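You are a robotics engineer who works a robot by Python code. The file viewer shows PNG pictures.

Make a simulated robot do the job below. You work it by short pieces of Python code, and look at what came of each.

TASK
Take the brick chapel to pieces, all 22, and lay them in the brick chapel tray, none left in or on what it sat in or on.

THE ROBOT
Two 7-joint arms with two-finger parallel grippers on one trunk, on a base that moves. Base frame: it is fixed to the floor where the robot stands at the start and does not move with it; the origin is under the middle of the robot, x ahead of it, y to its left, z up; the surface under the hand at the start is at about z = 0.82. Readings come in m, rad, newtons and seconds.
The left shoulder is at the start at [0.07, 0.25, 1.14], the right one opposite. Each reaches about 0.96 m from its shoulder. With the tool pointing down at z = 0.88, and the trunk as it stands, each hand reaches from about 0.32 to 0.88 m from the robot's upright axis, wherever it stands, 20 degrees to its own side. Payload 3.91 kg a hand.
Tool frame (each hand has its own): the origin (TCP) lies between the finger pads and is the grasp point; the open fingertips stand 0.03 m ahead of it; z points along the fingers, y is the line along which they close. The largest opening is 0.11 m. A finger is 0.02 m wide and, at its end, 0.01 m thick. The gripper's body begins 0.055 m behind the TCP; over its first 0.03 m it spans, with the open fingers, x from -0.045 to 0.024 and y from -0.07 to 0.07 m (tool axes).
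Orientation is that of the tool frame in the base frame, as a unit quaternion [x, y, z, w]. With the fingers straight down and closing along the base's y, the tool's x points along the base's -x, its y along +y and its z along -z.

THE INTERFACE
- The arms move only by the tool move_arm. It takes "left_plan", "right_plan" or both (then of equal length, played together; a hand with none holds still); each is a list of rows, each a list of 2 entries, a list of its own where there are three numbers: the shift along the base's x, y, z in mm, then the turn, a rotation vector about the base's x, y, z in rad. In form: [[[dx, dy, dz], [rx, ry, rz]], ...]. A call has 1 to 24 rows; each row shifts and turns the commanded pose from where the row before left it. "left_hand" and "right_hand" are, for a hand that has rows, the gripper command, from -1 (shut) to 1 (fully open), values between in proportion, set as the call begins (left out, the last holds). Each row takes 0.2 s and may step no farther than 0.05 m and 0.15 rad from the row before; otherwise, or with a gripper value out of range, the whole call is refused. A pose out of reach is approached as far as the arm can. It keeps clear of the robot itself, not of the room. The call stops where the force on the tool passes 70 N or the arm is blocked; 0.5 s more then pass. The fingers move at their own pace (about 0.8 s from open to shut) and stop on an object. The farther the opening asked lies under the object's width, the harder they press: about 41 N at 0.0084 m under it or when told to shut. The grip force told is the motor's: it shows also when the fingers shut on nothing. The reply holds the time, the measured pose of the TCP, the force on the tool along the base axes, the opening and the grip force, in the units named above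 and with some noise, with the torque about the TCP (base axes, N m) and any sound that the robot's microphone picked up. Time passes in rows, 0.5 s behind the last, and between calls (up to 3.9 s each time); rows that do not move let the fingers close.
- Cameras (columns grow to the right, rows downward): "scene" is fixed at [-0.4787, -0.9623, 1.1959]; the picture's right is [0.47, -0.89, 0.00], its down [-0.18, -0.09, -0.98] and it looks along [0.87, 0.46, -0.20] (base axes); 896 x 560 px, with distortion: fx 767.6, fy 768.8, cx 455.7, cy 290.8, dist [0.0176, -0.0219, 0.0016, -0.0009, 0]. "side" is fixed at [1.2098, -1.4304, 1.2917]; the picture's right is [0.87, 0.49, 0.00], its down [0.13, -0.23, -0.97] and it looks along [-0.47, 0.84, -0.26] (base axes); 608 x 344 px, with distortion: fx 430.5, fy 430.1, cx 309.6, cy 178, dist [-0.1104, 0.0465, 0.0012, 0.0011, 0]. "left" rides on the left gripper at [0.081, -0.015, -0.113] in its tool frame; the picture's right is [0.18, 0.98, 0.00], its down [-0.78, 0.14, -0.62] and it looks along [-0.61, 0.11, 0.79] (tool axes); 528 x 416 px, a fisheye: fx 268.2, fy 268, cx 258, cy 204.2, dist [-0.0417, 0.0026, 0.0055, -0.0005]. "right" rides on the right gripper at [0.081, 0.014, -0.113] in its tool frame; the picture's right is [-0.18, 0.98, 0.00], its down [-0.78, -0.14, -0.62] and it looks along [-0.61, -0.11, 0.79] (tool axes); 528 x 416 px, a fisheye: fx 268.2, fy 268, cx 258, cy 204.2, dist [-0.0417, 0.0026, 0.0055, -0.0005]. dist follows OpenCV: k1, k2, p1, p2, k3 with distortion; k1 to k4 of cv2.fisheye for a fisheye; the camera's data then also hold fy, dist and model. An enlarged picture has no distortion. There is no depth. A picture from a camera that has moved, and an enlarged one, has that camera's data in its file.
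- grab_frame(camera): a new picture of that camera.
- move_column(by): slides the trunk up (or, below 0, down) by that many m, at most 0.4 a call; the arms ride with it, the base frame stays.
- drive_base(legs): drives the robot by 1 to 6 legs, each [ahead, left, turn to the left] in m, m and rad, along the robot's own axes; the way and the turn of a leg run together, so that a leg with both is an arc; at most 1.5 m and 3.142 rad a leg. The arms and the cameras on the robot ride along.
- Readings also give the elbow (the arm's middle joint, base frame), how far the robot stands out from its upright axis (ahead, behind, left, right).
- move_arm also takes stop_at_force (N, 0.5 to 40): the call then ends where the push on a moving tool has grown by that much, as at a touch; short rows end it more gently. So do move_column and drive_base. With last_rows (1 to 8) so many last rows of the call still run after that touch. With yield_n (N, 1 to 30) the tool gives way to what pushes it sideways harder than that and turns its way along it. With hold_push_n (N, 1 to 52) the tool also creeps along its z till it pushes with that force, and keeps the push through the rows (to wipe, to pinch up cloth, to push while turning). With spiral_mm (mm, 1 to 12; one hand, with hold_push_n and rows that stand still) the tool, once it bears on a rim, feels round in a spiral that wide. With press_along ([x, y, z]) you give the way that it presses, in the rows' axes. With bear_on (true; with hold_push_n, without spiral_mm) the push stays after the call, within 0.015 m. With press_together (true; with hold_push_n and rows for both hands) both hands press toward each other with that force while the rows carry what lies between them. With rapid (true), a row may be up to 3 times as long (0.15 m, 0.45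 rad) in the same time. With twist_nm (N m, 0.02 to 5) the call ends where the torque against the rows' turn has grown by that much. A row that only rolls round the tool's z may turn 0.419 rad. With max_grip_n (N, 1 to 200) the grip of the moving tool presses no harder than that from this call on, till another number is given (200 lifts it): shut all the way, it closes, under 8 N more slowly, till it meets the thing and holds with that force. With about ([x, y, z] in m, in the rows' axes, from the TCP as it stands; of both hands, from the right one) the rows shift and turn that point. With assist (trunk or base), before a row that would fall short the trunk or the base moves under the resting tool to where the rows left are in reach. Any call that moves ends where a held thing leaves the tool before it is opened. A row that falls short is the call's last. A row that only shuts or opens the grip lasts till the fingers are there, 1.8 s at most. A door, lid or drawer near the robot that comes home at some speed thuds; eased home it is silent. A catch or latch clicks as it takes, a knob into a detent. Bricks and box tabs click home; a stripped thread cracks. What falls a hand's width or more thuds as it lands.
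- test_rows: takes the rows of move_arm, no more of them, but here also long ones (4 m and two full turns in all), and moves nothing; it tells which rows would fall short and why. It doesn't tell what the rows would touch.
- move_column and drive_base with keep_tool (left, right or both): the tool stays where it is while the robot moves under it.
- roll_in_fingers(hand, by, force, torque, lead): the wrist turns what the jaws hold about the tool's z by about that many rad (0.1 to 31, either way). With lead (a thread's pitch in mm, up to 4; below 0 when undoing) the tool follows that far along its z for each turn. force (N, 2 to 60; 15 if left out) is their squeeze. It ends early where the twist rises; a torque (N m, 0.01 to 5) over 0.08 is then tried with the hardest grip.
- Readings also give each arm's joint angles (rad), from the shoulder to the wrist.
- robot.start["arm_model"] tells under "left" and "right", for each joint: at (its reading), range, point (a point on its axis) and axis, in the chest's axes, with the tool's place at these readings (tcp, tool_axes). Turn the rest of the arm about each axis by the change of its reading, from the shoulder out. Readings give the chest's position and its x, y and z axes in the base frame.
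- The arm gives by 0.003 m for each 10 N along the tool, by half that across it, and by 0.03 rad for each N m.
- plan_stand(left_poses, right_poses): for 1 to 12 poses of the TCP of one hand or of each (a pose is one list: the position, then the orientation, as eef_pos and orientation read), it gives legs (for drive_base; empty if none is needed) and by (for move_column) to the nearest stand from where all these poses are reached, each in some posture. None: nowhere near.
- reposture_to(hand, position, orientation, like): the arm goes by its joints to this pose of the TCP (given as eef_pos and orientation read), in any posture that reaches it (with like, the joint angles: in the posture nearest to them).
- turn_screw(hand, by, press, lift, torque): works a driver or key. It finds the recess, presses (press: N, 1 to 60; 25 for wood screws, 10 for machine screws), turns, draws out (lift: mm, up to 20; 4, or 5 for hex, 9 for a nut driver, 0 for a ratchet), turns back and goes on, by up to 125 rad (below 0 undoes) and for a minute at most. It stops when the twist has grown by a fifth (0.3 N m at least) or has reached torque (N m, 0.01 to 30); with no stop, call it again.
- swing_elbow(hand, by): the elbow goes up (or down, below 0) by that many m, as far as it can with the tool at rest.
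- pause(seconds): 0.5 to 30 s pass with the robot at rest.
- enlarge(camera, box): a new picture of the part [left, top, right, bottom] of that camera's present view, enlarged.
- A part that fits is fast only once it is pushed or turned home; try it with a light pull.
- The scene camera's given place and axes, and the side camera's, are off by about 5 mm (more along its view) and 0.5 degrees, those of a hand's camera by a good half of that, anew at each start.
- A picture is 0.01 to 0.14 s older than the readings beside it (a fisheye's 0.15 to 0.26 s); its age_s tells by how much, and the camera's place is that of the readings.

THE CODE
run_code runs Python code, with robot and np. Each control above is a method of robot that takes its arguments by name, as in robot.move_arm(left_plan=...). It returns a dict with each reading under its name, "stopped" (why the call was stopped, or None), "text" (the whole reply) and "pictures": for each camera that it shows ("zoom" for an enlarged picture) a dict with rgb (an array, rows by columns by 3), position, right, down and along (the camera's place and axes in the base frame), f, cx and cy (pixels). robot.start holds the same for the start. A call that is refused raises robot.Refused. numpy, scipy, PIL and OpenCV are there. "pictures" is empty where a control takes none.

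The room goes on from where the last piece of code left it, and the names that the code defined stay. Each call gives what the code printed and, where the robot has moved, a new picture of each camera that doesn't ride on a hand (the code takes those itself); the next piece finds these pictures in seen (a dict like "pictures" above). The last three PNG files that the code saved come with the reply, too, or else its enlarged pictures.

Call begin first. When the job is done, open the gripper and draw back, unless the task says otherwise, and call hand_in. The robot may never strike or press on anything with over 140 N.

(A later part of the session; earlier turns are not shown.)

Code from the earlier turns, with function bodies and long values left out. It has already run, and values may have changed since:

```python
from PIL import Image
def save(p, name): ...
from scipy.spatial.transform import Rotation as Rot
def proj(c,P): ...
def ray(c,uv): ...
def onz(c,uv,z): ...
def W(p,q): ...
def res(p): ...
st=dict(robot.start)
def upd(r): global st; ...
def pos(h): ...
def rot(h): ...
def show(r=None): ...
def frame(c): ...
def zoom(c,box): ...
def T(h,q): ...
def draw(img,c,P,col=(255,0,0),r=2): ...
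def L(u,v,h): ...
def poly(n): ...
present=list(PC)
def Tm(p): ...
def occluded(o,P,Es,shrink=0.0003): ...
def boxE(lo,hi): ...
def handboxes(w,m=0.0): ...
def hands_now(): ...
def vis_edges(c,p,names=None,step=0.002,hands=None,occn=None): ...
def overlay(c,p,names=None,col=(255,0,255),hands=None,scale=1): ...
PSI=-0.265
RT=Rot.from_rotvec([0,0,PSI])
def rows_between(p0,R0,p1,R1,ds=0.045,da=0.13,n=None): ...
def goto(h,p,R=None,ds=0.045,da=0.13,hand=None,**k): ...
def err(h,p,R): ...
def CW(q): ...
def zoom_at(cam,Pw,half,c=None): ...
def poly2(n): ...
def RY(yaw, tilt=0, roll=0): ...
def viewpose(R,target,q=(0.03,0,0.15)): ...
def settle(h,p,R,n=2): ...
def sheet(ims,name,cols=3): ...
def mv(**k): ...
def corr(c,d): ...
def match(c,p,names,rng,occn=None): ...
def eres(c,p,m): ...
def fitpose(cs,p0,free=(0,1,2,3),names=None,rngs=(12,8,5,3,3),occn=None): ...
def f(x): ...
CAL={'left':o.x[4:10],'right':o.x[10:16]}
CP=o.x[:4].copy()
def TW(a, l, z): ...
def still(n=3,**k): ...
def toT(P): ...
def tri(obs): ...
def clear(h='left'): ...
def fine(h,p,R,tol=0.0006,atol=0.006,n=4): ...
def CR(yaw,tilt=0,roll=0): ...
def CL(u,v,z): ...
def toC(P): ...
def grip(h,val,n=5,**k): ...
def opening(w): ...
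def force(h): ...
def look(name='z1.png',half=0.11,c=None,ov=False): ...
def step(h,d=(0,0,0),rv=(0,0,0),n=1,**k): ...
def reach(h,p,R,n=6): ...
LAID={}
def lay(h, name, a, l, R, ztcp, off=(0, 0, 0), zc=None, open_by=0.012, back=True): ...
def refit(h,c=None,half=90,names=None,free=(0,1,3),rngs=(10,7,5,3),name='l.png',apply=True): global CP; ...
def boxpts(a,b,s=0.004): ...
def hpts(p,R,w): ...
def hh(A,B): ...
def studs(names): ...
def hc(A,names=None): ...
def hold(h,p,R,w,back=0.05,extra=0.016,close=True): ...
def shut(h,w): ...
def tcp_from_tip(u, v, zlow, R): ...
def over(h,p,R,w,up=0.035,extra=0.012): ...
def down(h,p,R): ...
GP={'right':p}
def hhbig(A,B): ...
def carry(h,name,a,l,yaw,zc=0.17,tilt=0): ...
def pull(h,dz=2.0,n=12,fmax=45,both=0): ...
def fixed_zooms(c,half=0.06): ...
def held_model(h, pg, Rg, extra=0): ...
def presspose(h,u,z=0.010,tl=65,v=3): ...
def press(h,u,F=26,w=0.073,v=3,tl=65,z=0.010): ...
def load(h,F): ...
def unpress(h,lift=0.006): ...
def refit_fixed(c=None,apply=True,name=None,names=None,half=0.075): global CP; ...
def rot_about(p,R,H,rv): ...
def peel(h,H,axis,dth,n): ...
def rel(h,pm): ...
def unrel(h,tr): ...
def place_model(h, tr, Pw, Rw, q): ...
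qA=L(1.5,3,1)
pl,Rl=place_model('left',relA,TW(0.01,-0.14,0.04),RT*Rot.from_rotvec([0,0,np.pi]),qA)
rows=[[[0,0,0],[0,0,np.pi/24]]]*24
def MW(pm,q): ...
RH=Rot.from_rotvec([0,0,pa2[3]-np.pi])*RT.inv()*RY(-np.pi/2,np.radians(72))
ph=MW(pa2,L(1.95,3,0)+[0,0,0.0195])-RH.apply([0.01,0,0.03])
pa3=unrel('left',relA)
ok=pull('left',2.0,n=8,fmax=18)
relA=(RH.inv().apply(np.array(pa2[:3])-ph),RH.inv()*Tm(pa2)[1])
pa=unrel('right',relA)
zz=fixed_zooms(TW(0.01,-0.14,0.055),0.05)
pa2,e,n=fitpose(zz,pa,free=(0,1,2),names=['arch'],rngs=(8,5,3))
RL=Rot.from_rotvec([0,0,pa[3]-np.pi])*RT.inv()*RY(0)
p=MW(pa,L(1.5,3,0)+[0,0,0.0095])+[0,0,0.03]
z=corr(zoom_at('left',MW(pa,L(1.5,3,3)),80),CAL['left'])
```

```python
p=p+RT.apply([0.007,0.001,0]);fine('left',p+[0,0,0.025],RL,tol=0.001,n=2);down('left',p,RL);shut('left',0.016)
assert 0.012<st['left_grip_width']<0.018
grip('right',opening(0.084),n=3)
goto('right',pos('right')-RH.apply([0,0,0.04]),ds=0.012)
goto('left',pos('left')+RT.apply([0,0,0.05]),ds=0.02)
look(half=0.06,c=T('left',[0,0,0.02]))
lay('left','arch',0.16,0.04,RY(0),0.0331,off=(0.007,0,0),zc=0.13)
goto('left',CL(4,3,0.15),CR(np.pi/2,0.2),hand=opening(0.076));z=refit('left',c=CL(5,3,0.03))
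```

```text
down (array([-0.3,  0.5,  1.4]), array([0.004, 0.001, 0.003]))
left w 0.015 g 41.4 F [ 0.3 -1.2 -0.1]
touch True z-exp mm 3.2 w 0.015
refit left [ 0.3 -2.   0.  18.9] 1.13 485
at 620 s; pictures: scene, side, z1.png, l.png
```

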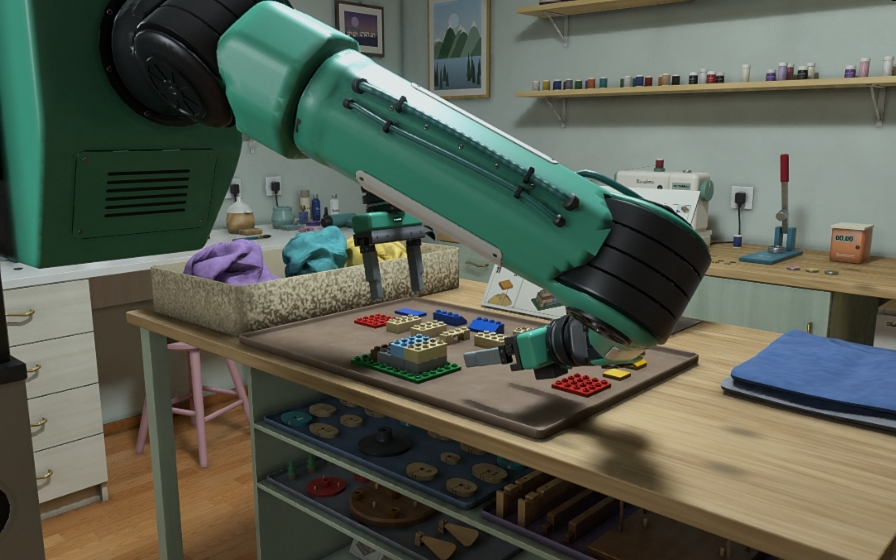

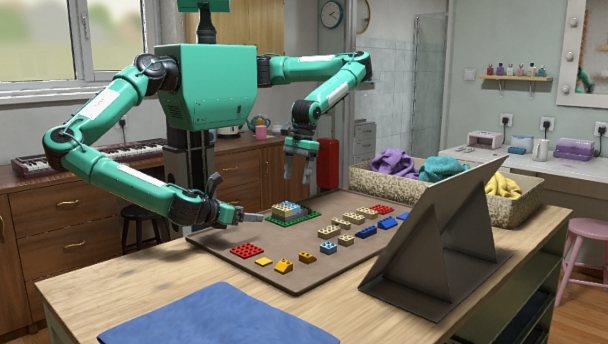

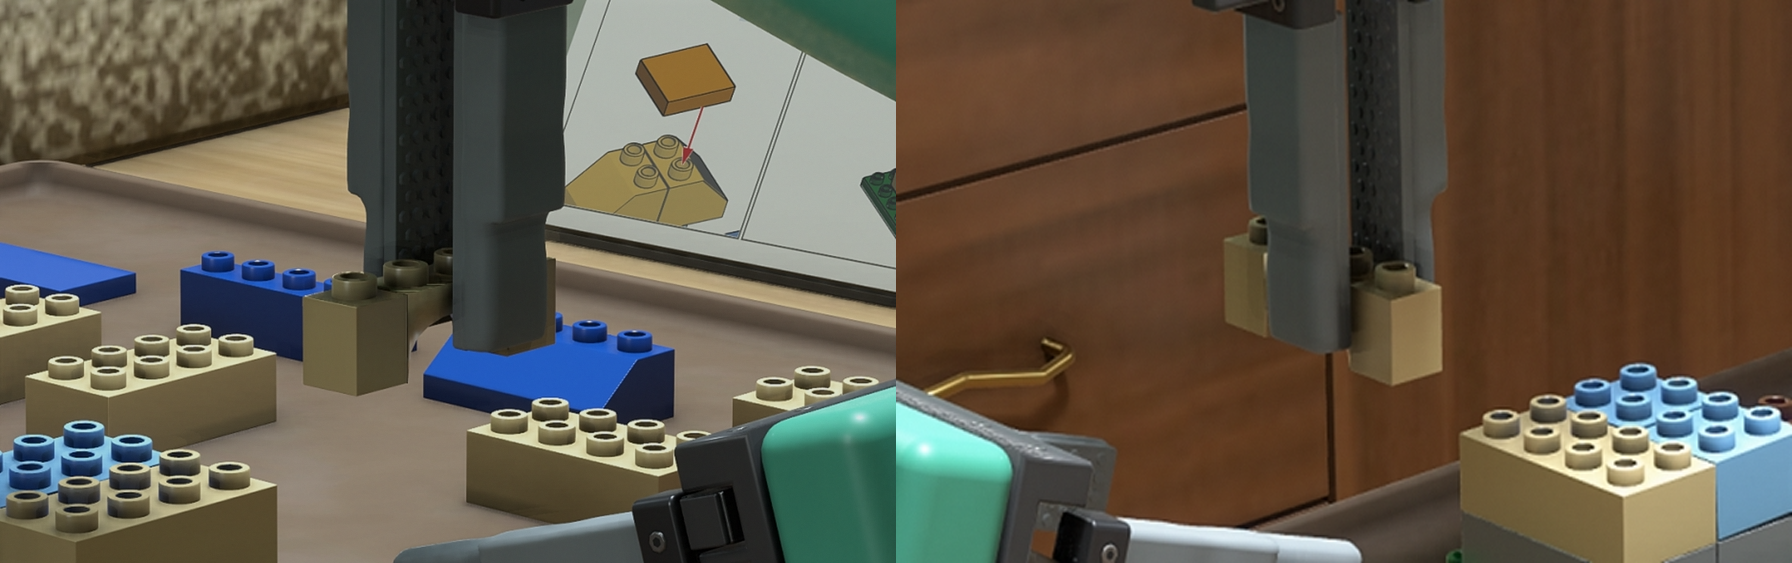

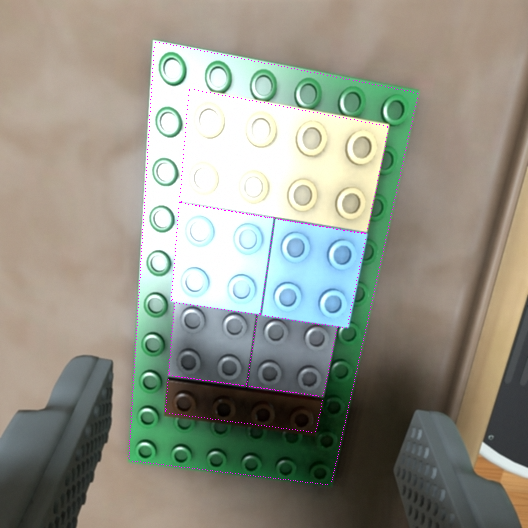

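```python
refit_fixed()
goto('left',CL(2,3,0.12),CR(np.pi/2,0.1))
RH=CR(-np.pi/2,np.radians(65));ph,_=presspose('right',5.5)
goto('right',CL(13,3,0.06),RH,hand=opening(0.082),ds=0.02)
r=goto('right',ph+[0,0,0.012],RH,ds=0.012,stop_at_force=5);assert not r['stopped']
RL=CR(np.pi/2,0.05);p=tcp_from_tip(2.22,3,0.0118,RL);print(hc((p,RL,0.066))[:6])
over('left',p,RL,0.064,up=0.03)
press('right',5.5,F=20)
down('left',p,RL);shut('left',0.064);GP['left']=p
ok=pull('left',2.0,n=8,fmax=16);print(ok);look(half=0.08,c=CL(4,3,0.03))
```

```text
refit fixed [-0.3  0.8  0. ] -0.014 0.77 1405
[(1.0, 'tip+', 'brown'), (1.0, 'tip-', 'brown'), (1.8, 'tip+', 'stud'), (1.8, 'tip-', 'stud'), (2.5, 'tip+', 'grayN'), (2.5, 'tip-', 'grayF')]
press (array([0.1, 0.4, 0.4]), array([-0.004, -0.003, -0.002])) ('elbow', array([-0.206, -0.497,  0.234]), 'wrist', array([-0.003, -0.204,  0.119]), 'basket', np.float64(0.564))
touch True [ 5.49  3.16 10.18]
r [ 6.86  3.07 32.3 ] F [ 0.2 -0.4 11.3] T [ 0.26  0.11 -0.01] w 0.0729 | [ 2.05  2.89 72.1 ] F [-0.9 -0.6  1.2] w 0.0764
r [ 6.87  3.1  32.1 ] F [-0.7  0.2 15.5] T [0.35 0.18 0.07] w 0.0729 | [ 2.05  2.88 72.2 ] F [ 0.2  0.1 -0.1] w 0.0764
r [ 6.86  3.08 31.9 ] F [ 0.2  0.2 18.8] T [0.46 0.15 0.01] w 0.0729 | [ 2.05  2.88 72.3 ] F [ 0.4  0.1 -0.2] w 0.0764
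down (array([ 0.7,  0.5, -0.5]), array([-0.001,  0.005, -0.004]))
left w 0.0621 g 40.5 F [1.6 0.7 0.8]
l [ 2.09  3.01 41.7 ] F [ 3.1  0.1 -4.2] T [ 0.03 -0.04  0.  ] w 0.0621 | [ 6.86  3.08 31.9 ] F [-0.3  0.6 19.5] w 0.0729
l [ 2.09  3.01 41.8 ] F [ 1.4 -2.2 -8.7] T [ 0.02 -0.01  0.01] w 0.0621 | [ 6.86  3.08 31.9 ] F [ 0.4  0.5 19.5] w 0.0729
l [ 2.08  3.08 48.  ] F [-0.2 -0.2 -1. ] T [-0.01 -0.    0.02] w 0.0621 | [ 6.86  3.06 31.9 ] F [ 0.6  0.2 19.4] w 0.0729
True
at 646 s; pictures: scene, side, z1.png
```

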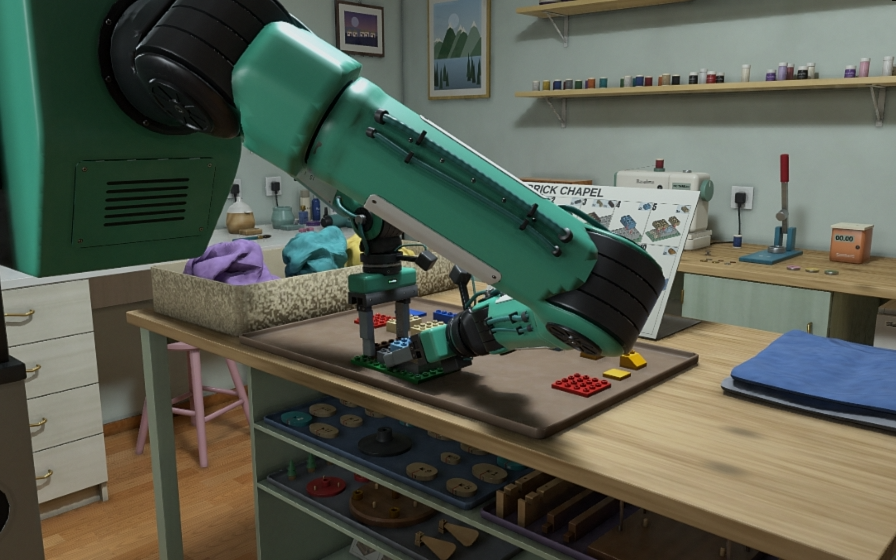

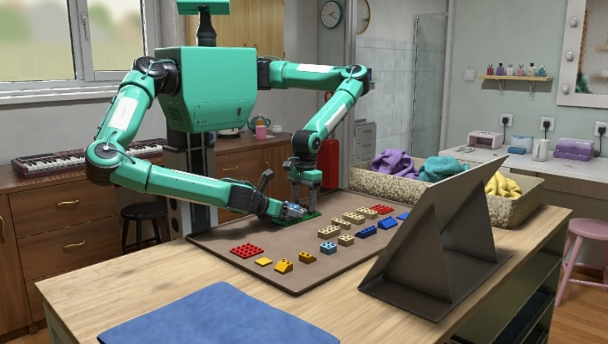

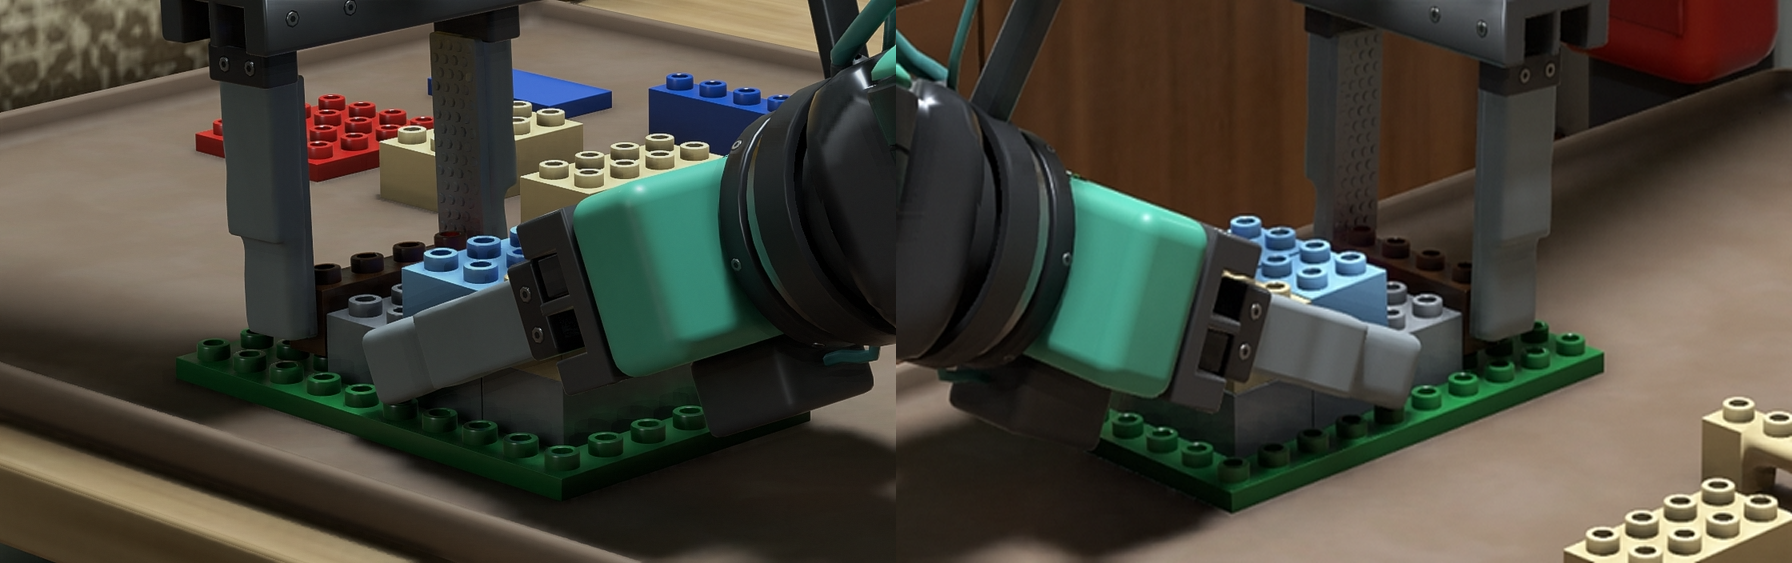

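```python
step('left',(0,0,4));step('left',RT.apply([0,3,10]),n=3)
unpress('right',0.008)
carry('left','brown',0.09,0.24,0,zc=0.13,tilt=0.05)
grip('right',opening(0.084),n=3)
goto('right',pos('right')+RT.apply([0,-0.07,0.03]),ds=0.015)
goto('right',CL(12,3,0.15),CR(-np.pi/2,0.5))
goto('right',CL(6,3,0.15),CR(-np.pi/2,0.2),hand=opening(0.076));z=refit('right',c=CL(5,3,0.03));refit_fixed(apply=False)
pl,RL=presspose('left',4.5)
RR=CR(-np.pi/2,0.25);p=tcp_from_tip(5.95,3,0.0285,RR)
print(hh((pl,RL,0.073),(p,RR,0.076)),hc((p,RR,0.066),['tanE','grayN']))
goto('left',CL(-3,3,0.12),CR(np.pi/2,0.6),hand=opening(0.082))
goto('left',CL(-2,3,0.07),RL,ds=0.02);print(clear(),st['left_joint angles'])
```

```text
l [ 2.09  3.07 50.4 ] F [0.4 0.2 0.2] T [ 0.02 -0.    0.  ] w 0.0621 | [ 6.86  3.06 31.9 ] F [-0.2 -0.5 18.3] w 0.0729
l [ 1.89  3.09 60.7 ] F [-0.4 -0.1  0. ] T [0.01 0.02 0.03] w 0.0621 | [ 6.86  3.06 31.9 ] F [ 0.2 -0.1 17.8] w 0.0729
r [ 6.99  2.99 38.  ] F [-0.6  0.3 -0.3] T [-0.01 -0.   -0.03] w 0.0729 | [ 2.    3.12 60.  ] F [-0.6  0.4  0.3] w 0.0621
touch True z-exp mm -1.3 w 0.0621
refit right [-0.3 -0.4  0.  -5.2] 0.5 471
refit fixed [0.1 0.5 0. ] 0.009 0.73 1350
[(7.3, 'tip+', 'tip-'), (7.3, 'tip-', 'tip+'), (32.9, 'fin+', 'tip-'), (32.9, 'fin-', 'tip+')] [(2.7, 'tip+', 'tanE'), (2.7, 'tip-', 'tanE'), (2.9, 'tip-', 'grayN'), (4.2, 'tip-', 'stud'), (7.4, 'tip+', 'stud'), (8.9, 'fin+', 'stud'), (8.9, 'fin-', 'stud'), (12.5, 'fin+', 'tanE')]
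('elbow', array([-0.223,  0.55 ,  0.283]), 'wrist', array([0.002, 0.282, 0.149]), 'basket', np.float64(0.07)) [0.969, 0.869, -1.529, 1.724, -0.749, 0.616, -1.548]
at 673 s; pictures: scene, side, l.png
```

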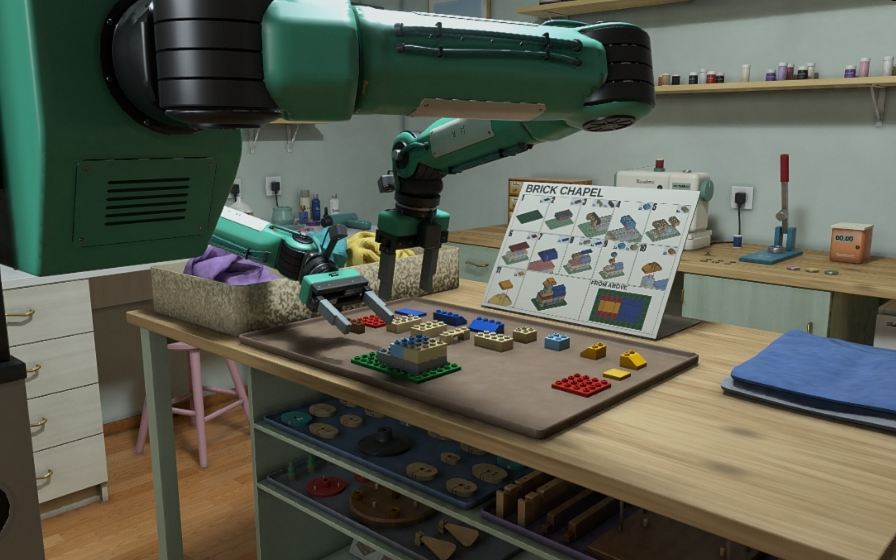

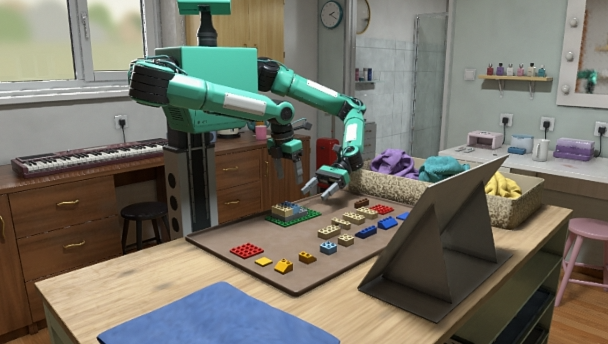

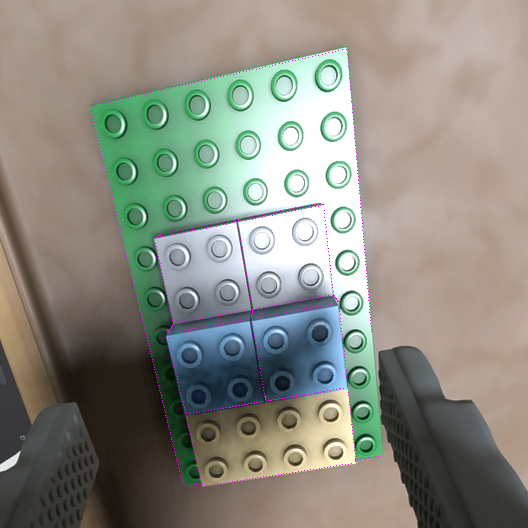

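```python
r=upd(robot.swing_elbow(hand='left',by=0.04));print(clear())
r=goto('left',pl+[0,0,0.012],RL,ds=0.012,stop_at_force=5);assert not r['stopped']
over('right',p,RR,0.064,up=0.03)
press('left',4.5,F=28)
refit_fixed(apply=False)
down('right',p,RR);shut('right',0.064);GP['right']=p
ok=pull('right',2.0,n=10,fmax=25);print(ok);look(half=0.08,c=CL(6,3,0.03))
```

```text
('elbow', array([-0.197,  0.543,  0.322]), 'wrist', array([0.002, 0.282, 0.149]), 'basket', np.float64(0.075))
press (array([-0.6,  0.1, -0.3]), array([-0.002,  0.002, -0.002])) ('elbow', array([-0.16 ,  0.492,  0.288]), 'wrist', array([0.002, 0.201, 0.117]), 'basket', np.float64(0.087))
touch True [ 4.57  3.09 11.04]
l [ 3.14  3.16 31.6 ] F [ 0.  -0.2 11.5] T [-0.29  0.08  0.  ] w 0.0734 | [ 6.43  2.97 89.6 ] F [-1.   0.5  0.2] w 0.0757
l [ 3.09  3.25 31.2 ] F [-0.3  0.  22.6] T [-0.53  0.19 -0.02] w 0.0736 | [ 6.48  2.92 89.  ] F [ 0.4  0.5 -0.6] w 0.0757
l [ 3.06  3.16 30.7 ] F [ 0.4  0.6 26.7] T [-0.57  0.27  0.  ] w 0.0732 | [ 6.48  2.92 89.2 ] F [-0.8 -0.4 -0.5] w 0.0757
refit fixed [0.1 0.9 0. ] 0.007 0.54 1180
down (array([ 0.5,  1.1, -0.6]), array([ 0.003,  0.004, -0.001]))
right w 0.0625 g 40.9 F [2.1 1.3 1.1]
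r [ 6.37  3.03 59.4 ] F [ 2.5  2.1 -3.7] T [ 0.07 -0.03 -0.01] w 0.0625 | [ 3.07  3.15 30.7 ] F [-0.  -0.3 26. ] w 0.0735
r [ 6.37  3.03 59.4 ] F [ 3.4  2.6 -5.8] T [ 0.09 -0.09  0.03] w 0.0624 | [ 3.08  3.15 30.7 ] F [-0.6 -0.3 26.9] w 0.0735
r [ 6.36  3.03 59.4 ] F [ -0.3   2.4 -13.8] T [-0.02 -0.09 -0.01] w 0.0624 | [ 3.08  3.15 30.7 ] F [ 0.3  0.8 26.5] w 0.0735
r [ 6.43  3.1  60.6 ] F [ -0.2   3.5 -19.4] T [-0.05 -0.07 -0.01] w 0.0624 | [ 3.07  3.17 30.7 ] F [-1.1 -0.4 26.5] w 0.0735
r [ 6.46  3.08 70.2 ] F [-0.2  0.7 -0.6] T [0.   0.   0.03] w 0.0624 | [ 3.09  3.14 30.7 ] F [-1.   0.6 26. ] w 0.0735
True
at 705 s; pictures: scene, side, z1.png
```

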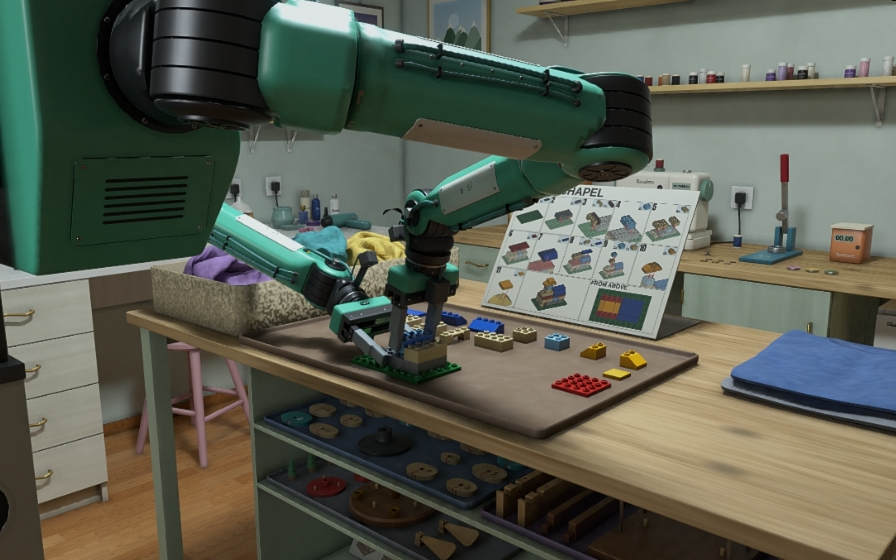

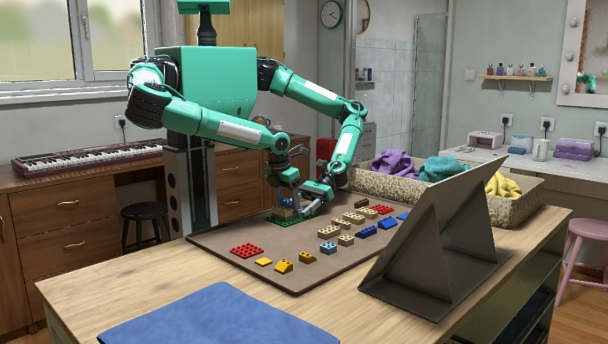

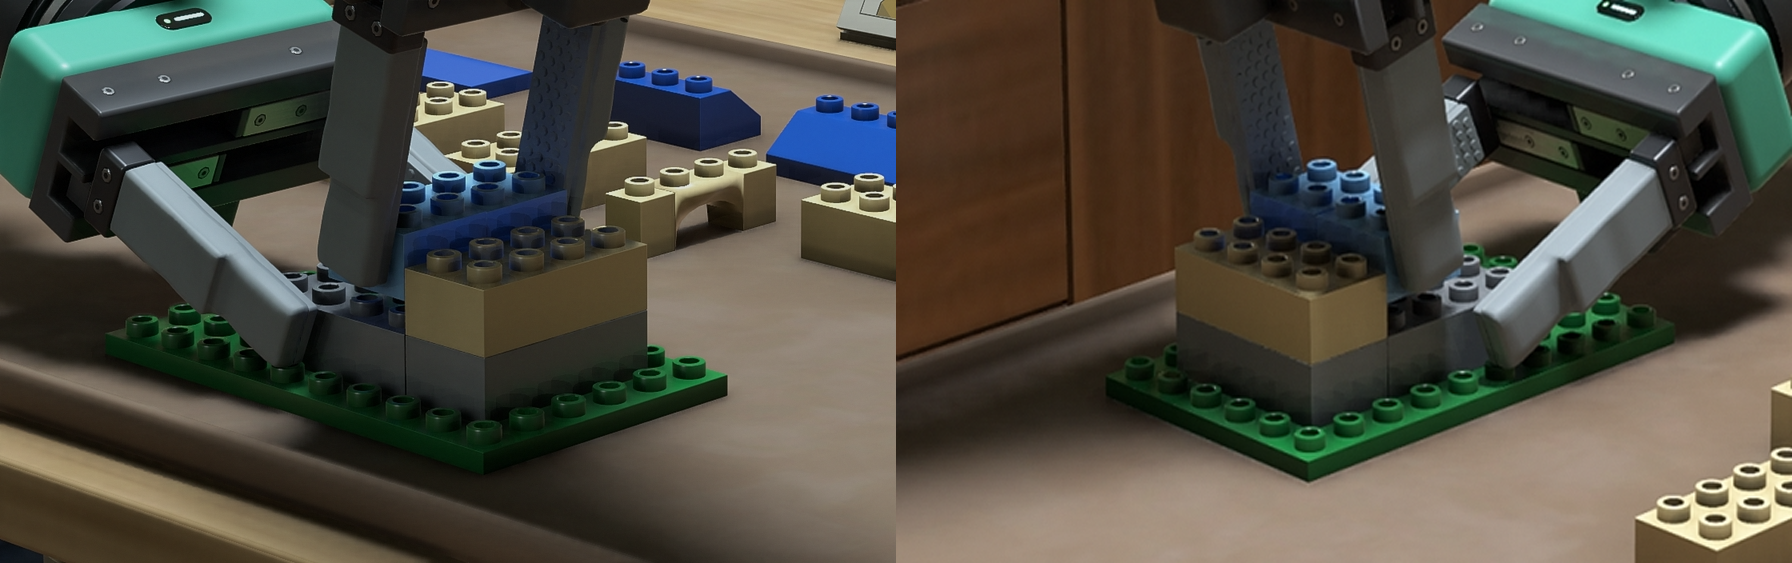

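```python
r=goto('right',pos('right')+[0,0,0.016],ds=0.004)
unpress('left',0.005)
present.remove('lbF')
carry('right','lbN',0.165,-0.115,-np.pi/2,tilt=0.25,zc=0.12)
goto('right',TW(0.15,-0.115,0.10),RY(0),hand=opening(0.046))
t=TW(0.165,-0.115,-0.0256)-RT.apply(L(6,3,0));pm=np.r_[t,PSI]
z=corr(zoom_at('right',TW(0.165,-0.115,0.015),70),CAL['right'])
pm2,e,n=fitpose([z],pm,free=(0,1,3),names=['lbN','lbF'],rngs=(12,8,5,3));print(pm2-pm,e,n,toT(MW(pm2,L(6,2,4))))
Image.fromarray(overlay(z,pm2,['lbN','lbF'])).save('r.png')
```

```text
l [ 2.97  2.95 32.2 ] F [ 0.1 -0.1  1.2] T [ 0.    0.02 -0.02] w 0.0733 | [ 6.49  3.13 86.3 ] F [ 0.4  0.  -0.2] w 0.0624
touch True z-exp mm 0.5 w 0.0624
[0.00217504 0.00172291 0.         0.05009979] 0.5578318085260392 168 [ 0.15146921 -0.11354876  0.        ]
at 728 s; pictures: scene, side, r.png
```

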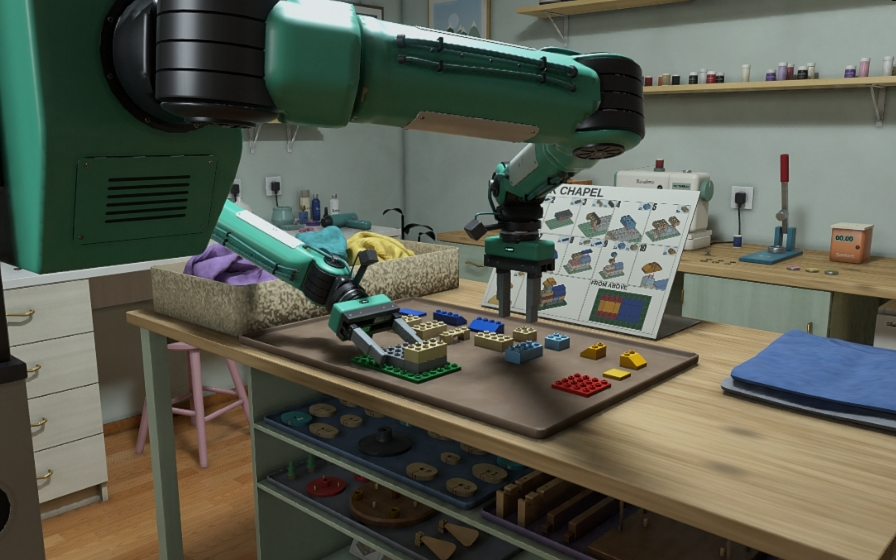

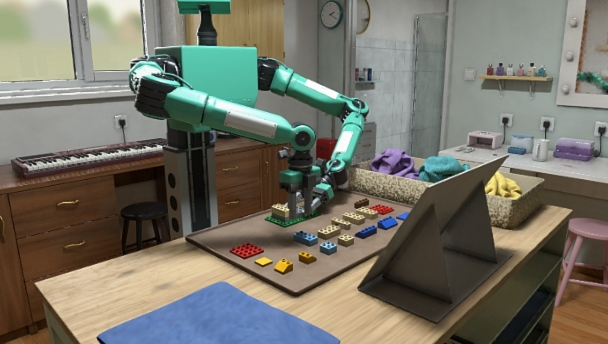

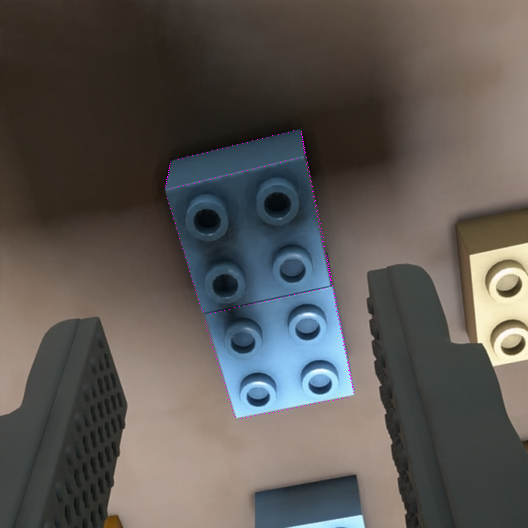

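```python
R=RY(pm2[3]-PSI);p=MW(pm2,L(6,1.9,4))+[0,0,0.034]
over('right',p,R,0.032,up=0.03,extra=0.014);down('right',p,R);shut('right',0.032)
step('right',RT.apply([-3,0,3]));goto('right',pos('right')+RT.apply([-0.004,0,0.04]),ds=0.015)
lay('right','lbN',0.185,-0.195,RY(0),0.034,zc=0.08);LAID['lbF']=(0.183,-0.112)
goto('right',TW(0.12,-0.15,0.15),RY(0))
goto('right',CL(8.5,3,0.14),CR(0),hand=opening(0.044));z=refit('right',c=CL(6.5,3,0.03));refit_fixed(apply=False)
RR=CR(0);p=tcp_from_tip(8,3,0.0335,RR);ax=-Tm(CP)[1].apply([1,0,0]);H=CL(7,3,0.0256)
p2,R2=rot_about(p,RR,H,ax*0.25);pl,RL=presspose('left',4.5)
print(hc((p2,R2,0.032),['grayN','grayF'])[:3],hh((pl,RL,0.073),(p2,R2,0.032)))
over('right',p,RR,0.032,up=0.03)
press('left',4.5,F=24)
down('right',p,RR);shut('right',0.032);GP['right']=p
step('right',(0,0,-0.7))
peel('right',H,ax,0.04,4);print(err('right',p,RR));look(half=0.06,c=CL(7.5,3,0.03))
```

```text
down (array([ 0.3, -0.3,  0.2]), array([-0.002, -0.004,  0.002]))
right w 0.0309 g 41.8 F [0.  0.  0.1]
r [11.8  12.37 38.1 ] F [ 0.   0.5 -0.2] T [ 0.01 -0.02  0.  ] w 0.0309 | [ 3.05  3.01 33.  ] F [-0.3  0.   0.1] w 0.0733
touch True z-exp mm -0.7 w 0.0309
refit right [1.  1.4 0.  4.9] 0.47 382
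refit fixed [-0.5 -1.2  0. ] 0.002 0.6 1149
[(1.6, 'tip+', 'stud'), (5.2, 'tip+', 'grayF'), (5.2, 'tip+', 'grayN')] [(27.3, 'cam', 'body'), (33.2, 'tip+', 'tip+'), (33.2, 'tip-', 'tip+'), (37.4, 'body', 'body')]
press (array([-0.6,  0.7, -1.6]), array([ 0.001,  0.   , -0.004])) ('elbow', array([-0.164,  0.486,  0.288]), 'wrist', array([0.002, 0.203, 0.117]), 'basket', np.float64(0.087))
touch True [4.42 2.93 9.6 ]
l [ 3.05  2.97 31.7 ] F [-0.3  0.2 15.6] T [-0.35  0.07  0.  ] w 0.0733 | [ 7.9   3.08 92.7 ] F [ 0.8 -0.4  0.8] w 0.0437
l [ 3.14  3.04 31.2 ] F [-0.1 -0.2 20.1] T [-0.46  0.09 -0.01] w 0.0733 | [ 7.9   3.07 92.9 ] F [ 0.6  0.1 -0.8] w 0.0437
l [ 3.1   3.13 30.1 ] F [ 0.4 -0.1 22.1] T [-0.56  0.13  0.03] w 0.0733 | [ 7.9   3.07 93.  ] F [-0.2 -0.1  0.1] w 0.0437
down (array([ 1. , -0.8,  1.4]), array([ 0.003,  0.004, -0.002]))
right w 0.0304 g 41.4 F [ 1.2 -1.4  0.1]
r [ 8.11  3.07 64.  ] F [ 0.8 -2.8  1.4] T [-0.05 -0.   -0.02] w 0.0303 | [ 3.11  3.13 30.2 ] F [-0.4 -0.4 22.7] w 0.0733
>> ['heard: pop']
r [ 7.91  3.08 64.5 ] F [ 1.8 -4.2  1.4] T [0.18 0.18 0.02] w 0.0303 | [ 3.11  3.13 30.2 ] F [-0.   0.8 22.2] w 0.0733
>> ['heard: pop']
r [ 7.8   3.04 65.1 ] F [ 1.5 -3.2  0.1] T [0.16 0.09 0.02] w 0.0303 | [ 3.11  3.13 30.1 ] F [-0.4 -0.1 22. ] w 0.0733
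r [ 7.75  3.12 66.  ] F [ 1.2 -3.   1.8] T [0.17 0.14 0.01] w 0.0303 | [ 3.11  3.13 30.2 ] F [-0.1  0.7 21.3] w 0.0733
r [ 7.68  3.03 66.6 ] F [ 3.2 -3.2  3.1] T [ 0.05  0.2  -0.02] w 0.0303 | [ 3.1   3.13 30.1 ] F [-0.9  0.3 22.9] w 0.0733
(array([1.9, 4.8, 3.1]), array([-0.15 ,  0.043, -0.005]))
at 768 s; pictures: scene, side, l.png, z1.png
```

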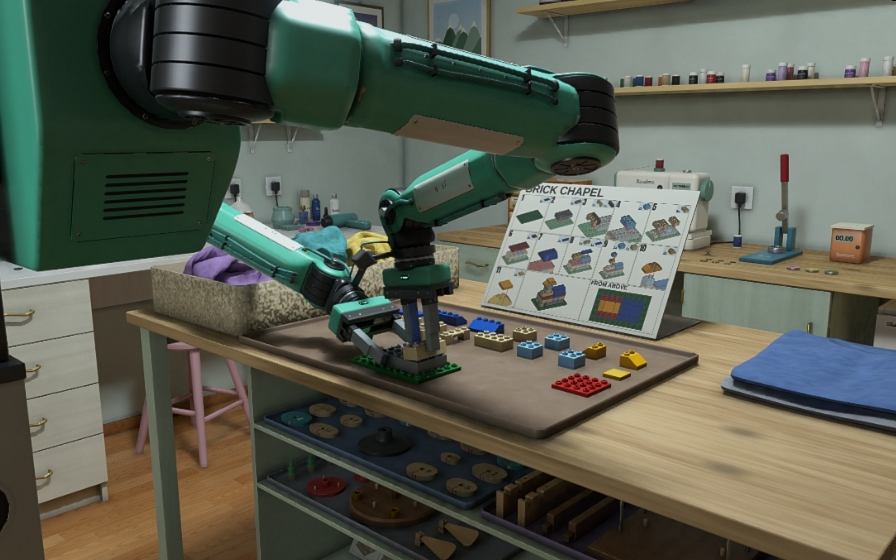

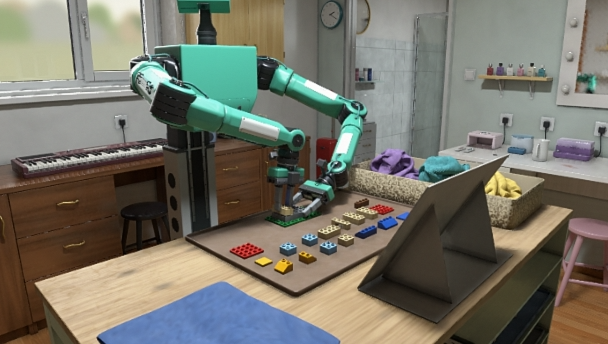

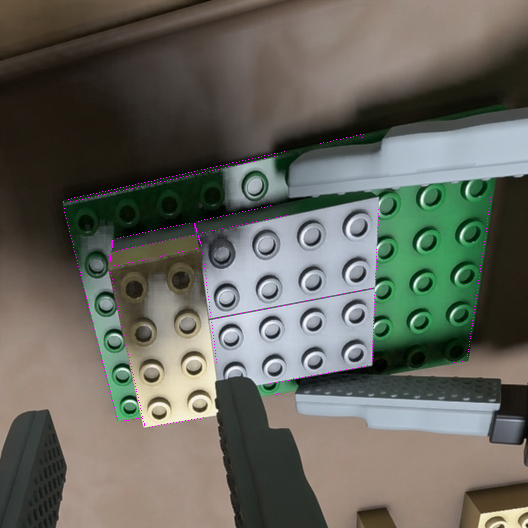

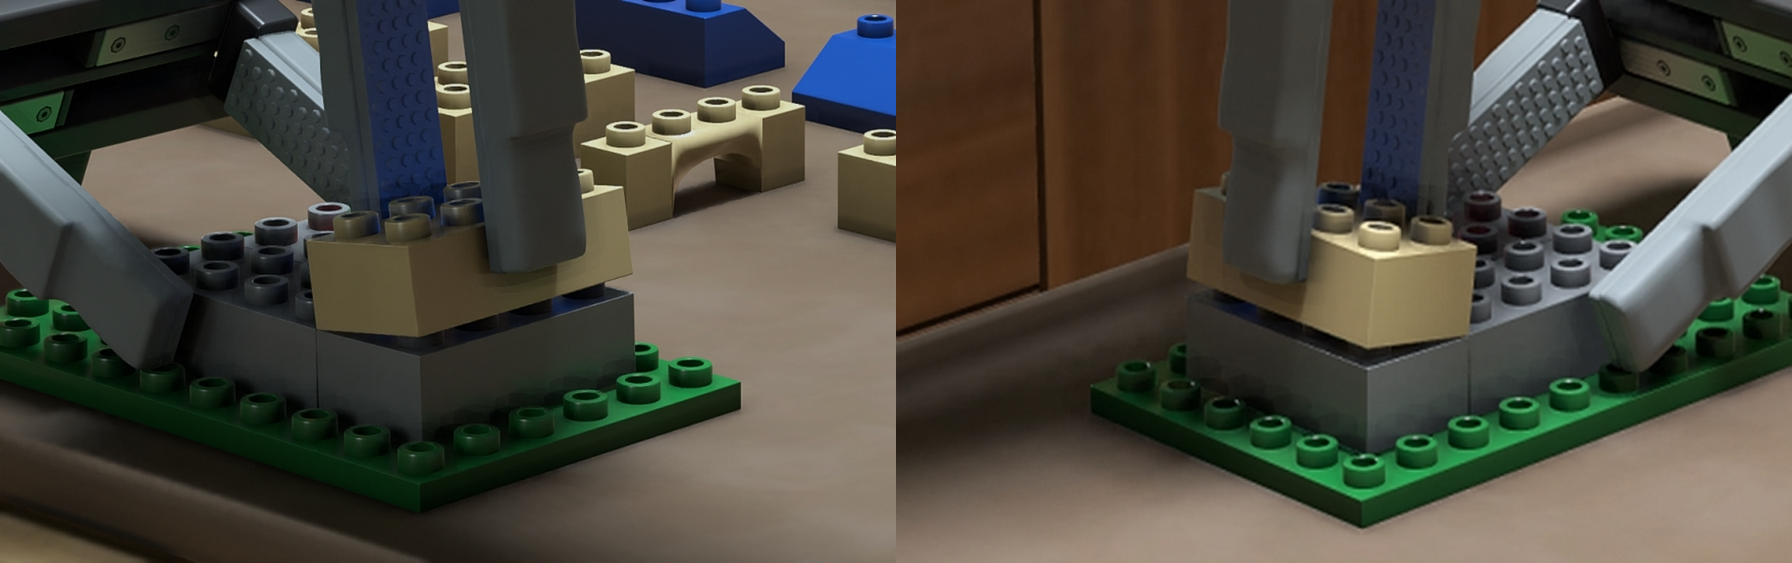

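```python
peel('right',H,ax,0.04,2)
ok=pull('right',1.5,n=8,fmax=15);print(ok);look('z2.png',half=0.06,c=CL(7.5,3,0.03))
assert ok
r=goto('right',pos('right')+[0,0,0.008],ds=0.004)
goto('right',pos('right')+RT.apply([0,-0.02,0.025]),CR(0),ds=0.01,da=0.06)
unpress('left',0.005);present.remove('tanE')
lay('right','tanE',0.105,-0.178,RY(0),0.0385,zc=0.10)
goto('right',CL(8.5,3,0.14),CR(-np.pi/2,0.15),hand=opening(0.076));z=refit('right',c=CL(6.5,3,0.02));refit_fixed(apply=False)
RR=CR(-np.pi/2,0.1);p=tcp_from_tip(8,3,0.012,RR);pl,RL=presspose('left',5.5)
print(hh((pl,RL,0.073),(p,RR,0.076)),hc((p,RR,0.066))[:6])
over('right',p,RR,0.064,up=0.03)
press('left',5.5,F=30)
down('right',p,RR);shut('right',0.064);GP['right']=p
ok=pull('right',2.0,n=10,fmax=24);print(ok);look(half=0.08,c=CL(6,3,0.03))
```

```text
r [ 7.55  3.11 66.  ] F [ 3.  -1.5  2. ] T [ 0.07 -0.01  0.  ] w 0.0303 | [ 3.1   3.13 30.1 ] F [ 0.  -0.8 22.7] w 0.0733
r [ 7.42  3.02 66.8 ] F [ 1.6 -2.7  1.4] T [-0.08 -0.13  0.1 ] w 0.0303 | [ 3.1   3.13 30.1 ] F [ 0.8  0.1 22.2] w 0.0733
r [ 7.41  3.02 66.8 ] F [ 1.4 -2.2  2.1] T [-0.08  0.19  0.03] w 0.0303 | [ 3.1   3.13 30.1 ] F [ 0.   0.3 21.6] w 0.0733
r [ 7.42  3.02 66.8 ] F [ 4.5 -1.3 -4. ] T [-0.05 -0.04  0.03] w 0.0303 | [ 3.1   3.14 30.1 ] F [-0.3 -0.1 21.5] w 0.0733
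r [ 7.42  3.   67.  ] F [ 4.6  0.5 -9. ] T [ 0.   -0.16  0.01] w 0.0303 | [ 3.1   3.14 30.1 ] F [-0.5  0.2 22.8] w 0.0733
r [ 7.52  3.06 66.1 ] F [ 4.7 -0.2 -9.5] T [-0.02 -0.17  0.05] w 0.0303 | [ 3.1   3.14 30.1 ] F [-0.2  0.6 22.1] w 0.0733
r [ 7.4   3.02 74.1 ] F [-0.2 -0.6  0.2] T [-0.01  0.02 -0.01] w 0.0303 | [ 3.08  3.11 30.1 ] F [-0.   0.5 22. ] w 0.0733
True
l [ 2.99  2.95 33.2 ] F [-0.2  0.6 -0.2] T [0.01 0.01 0.01] w 0.0733 | [  8.64   3.09 106.8 ] F [-0.5  0.1 -0.4] w 0.0303
touch True z-exp mm 0.0 w 0.0303
refit right [ -1.6   1.9   0.  -14.9] 0.34 329
refit fixed [ 1.2 -2.2  0. ] 0.015 0.68 1079
[(22.9, 'tip+', 'tip-'), (22.9, 'tip-', 'tip+'), (24.0, 'cam', 'cam'), (28.4, 'tip+', 'fin-')] [(1.0, 'tip+', 'grayE'), (1.0, 'tip-', 'grayE'), (2.0, 'tip+', 'stud'), (2.0, 'tip-', 'stud'), (5.6, 'tip+', 'base'), (5.6, 'tip-', 'base')]
press (array([ 1.3,  0.5, -0.2]), array([0.002, 0.002, 0.001])) ('elbow', array([-0.157,  0.481,  0.286]), 'wrist', array([0.003, 0.189, 0.118]), 'basket', np.float64(0.093))
touch True [ 5.53  3.08 11.13]
l [ 4.14  3.13 31.3 ] F [-0.1 -0.1 16.2] T [-0.39  0.1   0.02] w 0.0733 | [ 8.22  3.03 73.6 ] F [-0.2 -0.3 -0.1] w 0.0762
l [ 4.12  3.2  30.5 ] F [-0.1  1.  21.9] T [-0.47  0.14  0.03] w 0.0733 | [ 8.19  3.07 72.5 ] F [-0.5 -0.5  0. ] w 0.0762
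l [ 4.11  3.2  30.3 ] F [-0.4  0.  26.7] T [-0.6   0.15 -0.02] w 0.0734 | [ 8.19  3.06 72.7 ] F [-0.1  0.1  0.5] w 0.0762
l [ 4.11  3.21 30.3 ] F [-0.2  0.8 28.6] T [-0.66  0.17 -0.03] w 0.0734 | [ 8.19  3.06 72.7 ] F [0.  0.  0.4] w 0.0762
down (array([ 0.2,  0.1, -1.3]), array([0.   , 0.   , 0.001]))
right w 0.0624 g 41.0 F [ 4.8 -0.2  0. ]
r [ 8.15  3.15 43.8 ] F [ 6.5  0.4 -4.1] T [-0.06 -0.19  0.05] w 0.0624 | [ 4.14  3.23 30.2 ] F [ 0.1  0.1 29.4] w 0.0733
r [ 8.14  3.14 43.8 ] F [ 8.9  2.8 -9.4] T [ 0.11 -0.24  0.03] w 0.0624 | [ 4.16  3.19 31.4 ] F [-0.5 -0.4 28.7] w 0.0734
r [ 8.23  3.05 42.2 ] F [  8.2   2.7 -14.1] T [ 0.1  -0.23 -0.13] w 0.0624 | [ 4.17  3.18 31.4 ] F [-0.4  0.3 28.9] w 0.0734
r [ 8.23  2.98 43.5 ] F [  6.5   3.1 -14.8] T [ 0.11 -0.2  -0.18] w 0.0624 | [ 4.17  3.18 31.4 ] F [-0.7 -0.1 29.1] w 0.0734
r [ 8.18  2.9  54.2 ] F [-0.  -0.4 -0.1] T [-0.02 -0.03  0.  ] w 0.0624 | [ 4.12  3.18 31.  ] F [-1.   0.2 29.5] w 0.0734
True
at 815 s; pictures: scene, side, z2.png, l.png, z1.png
```

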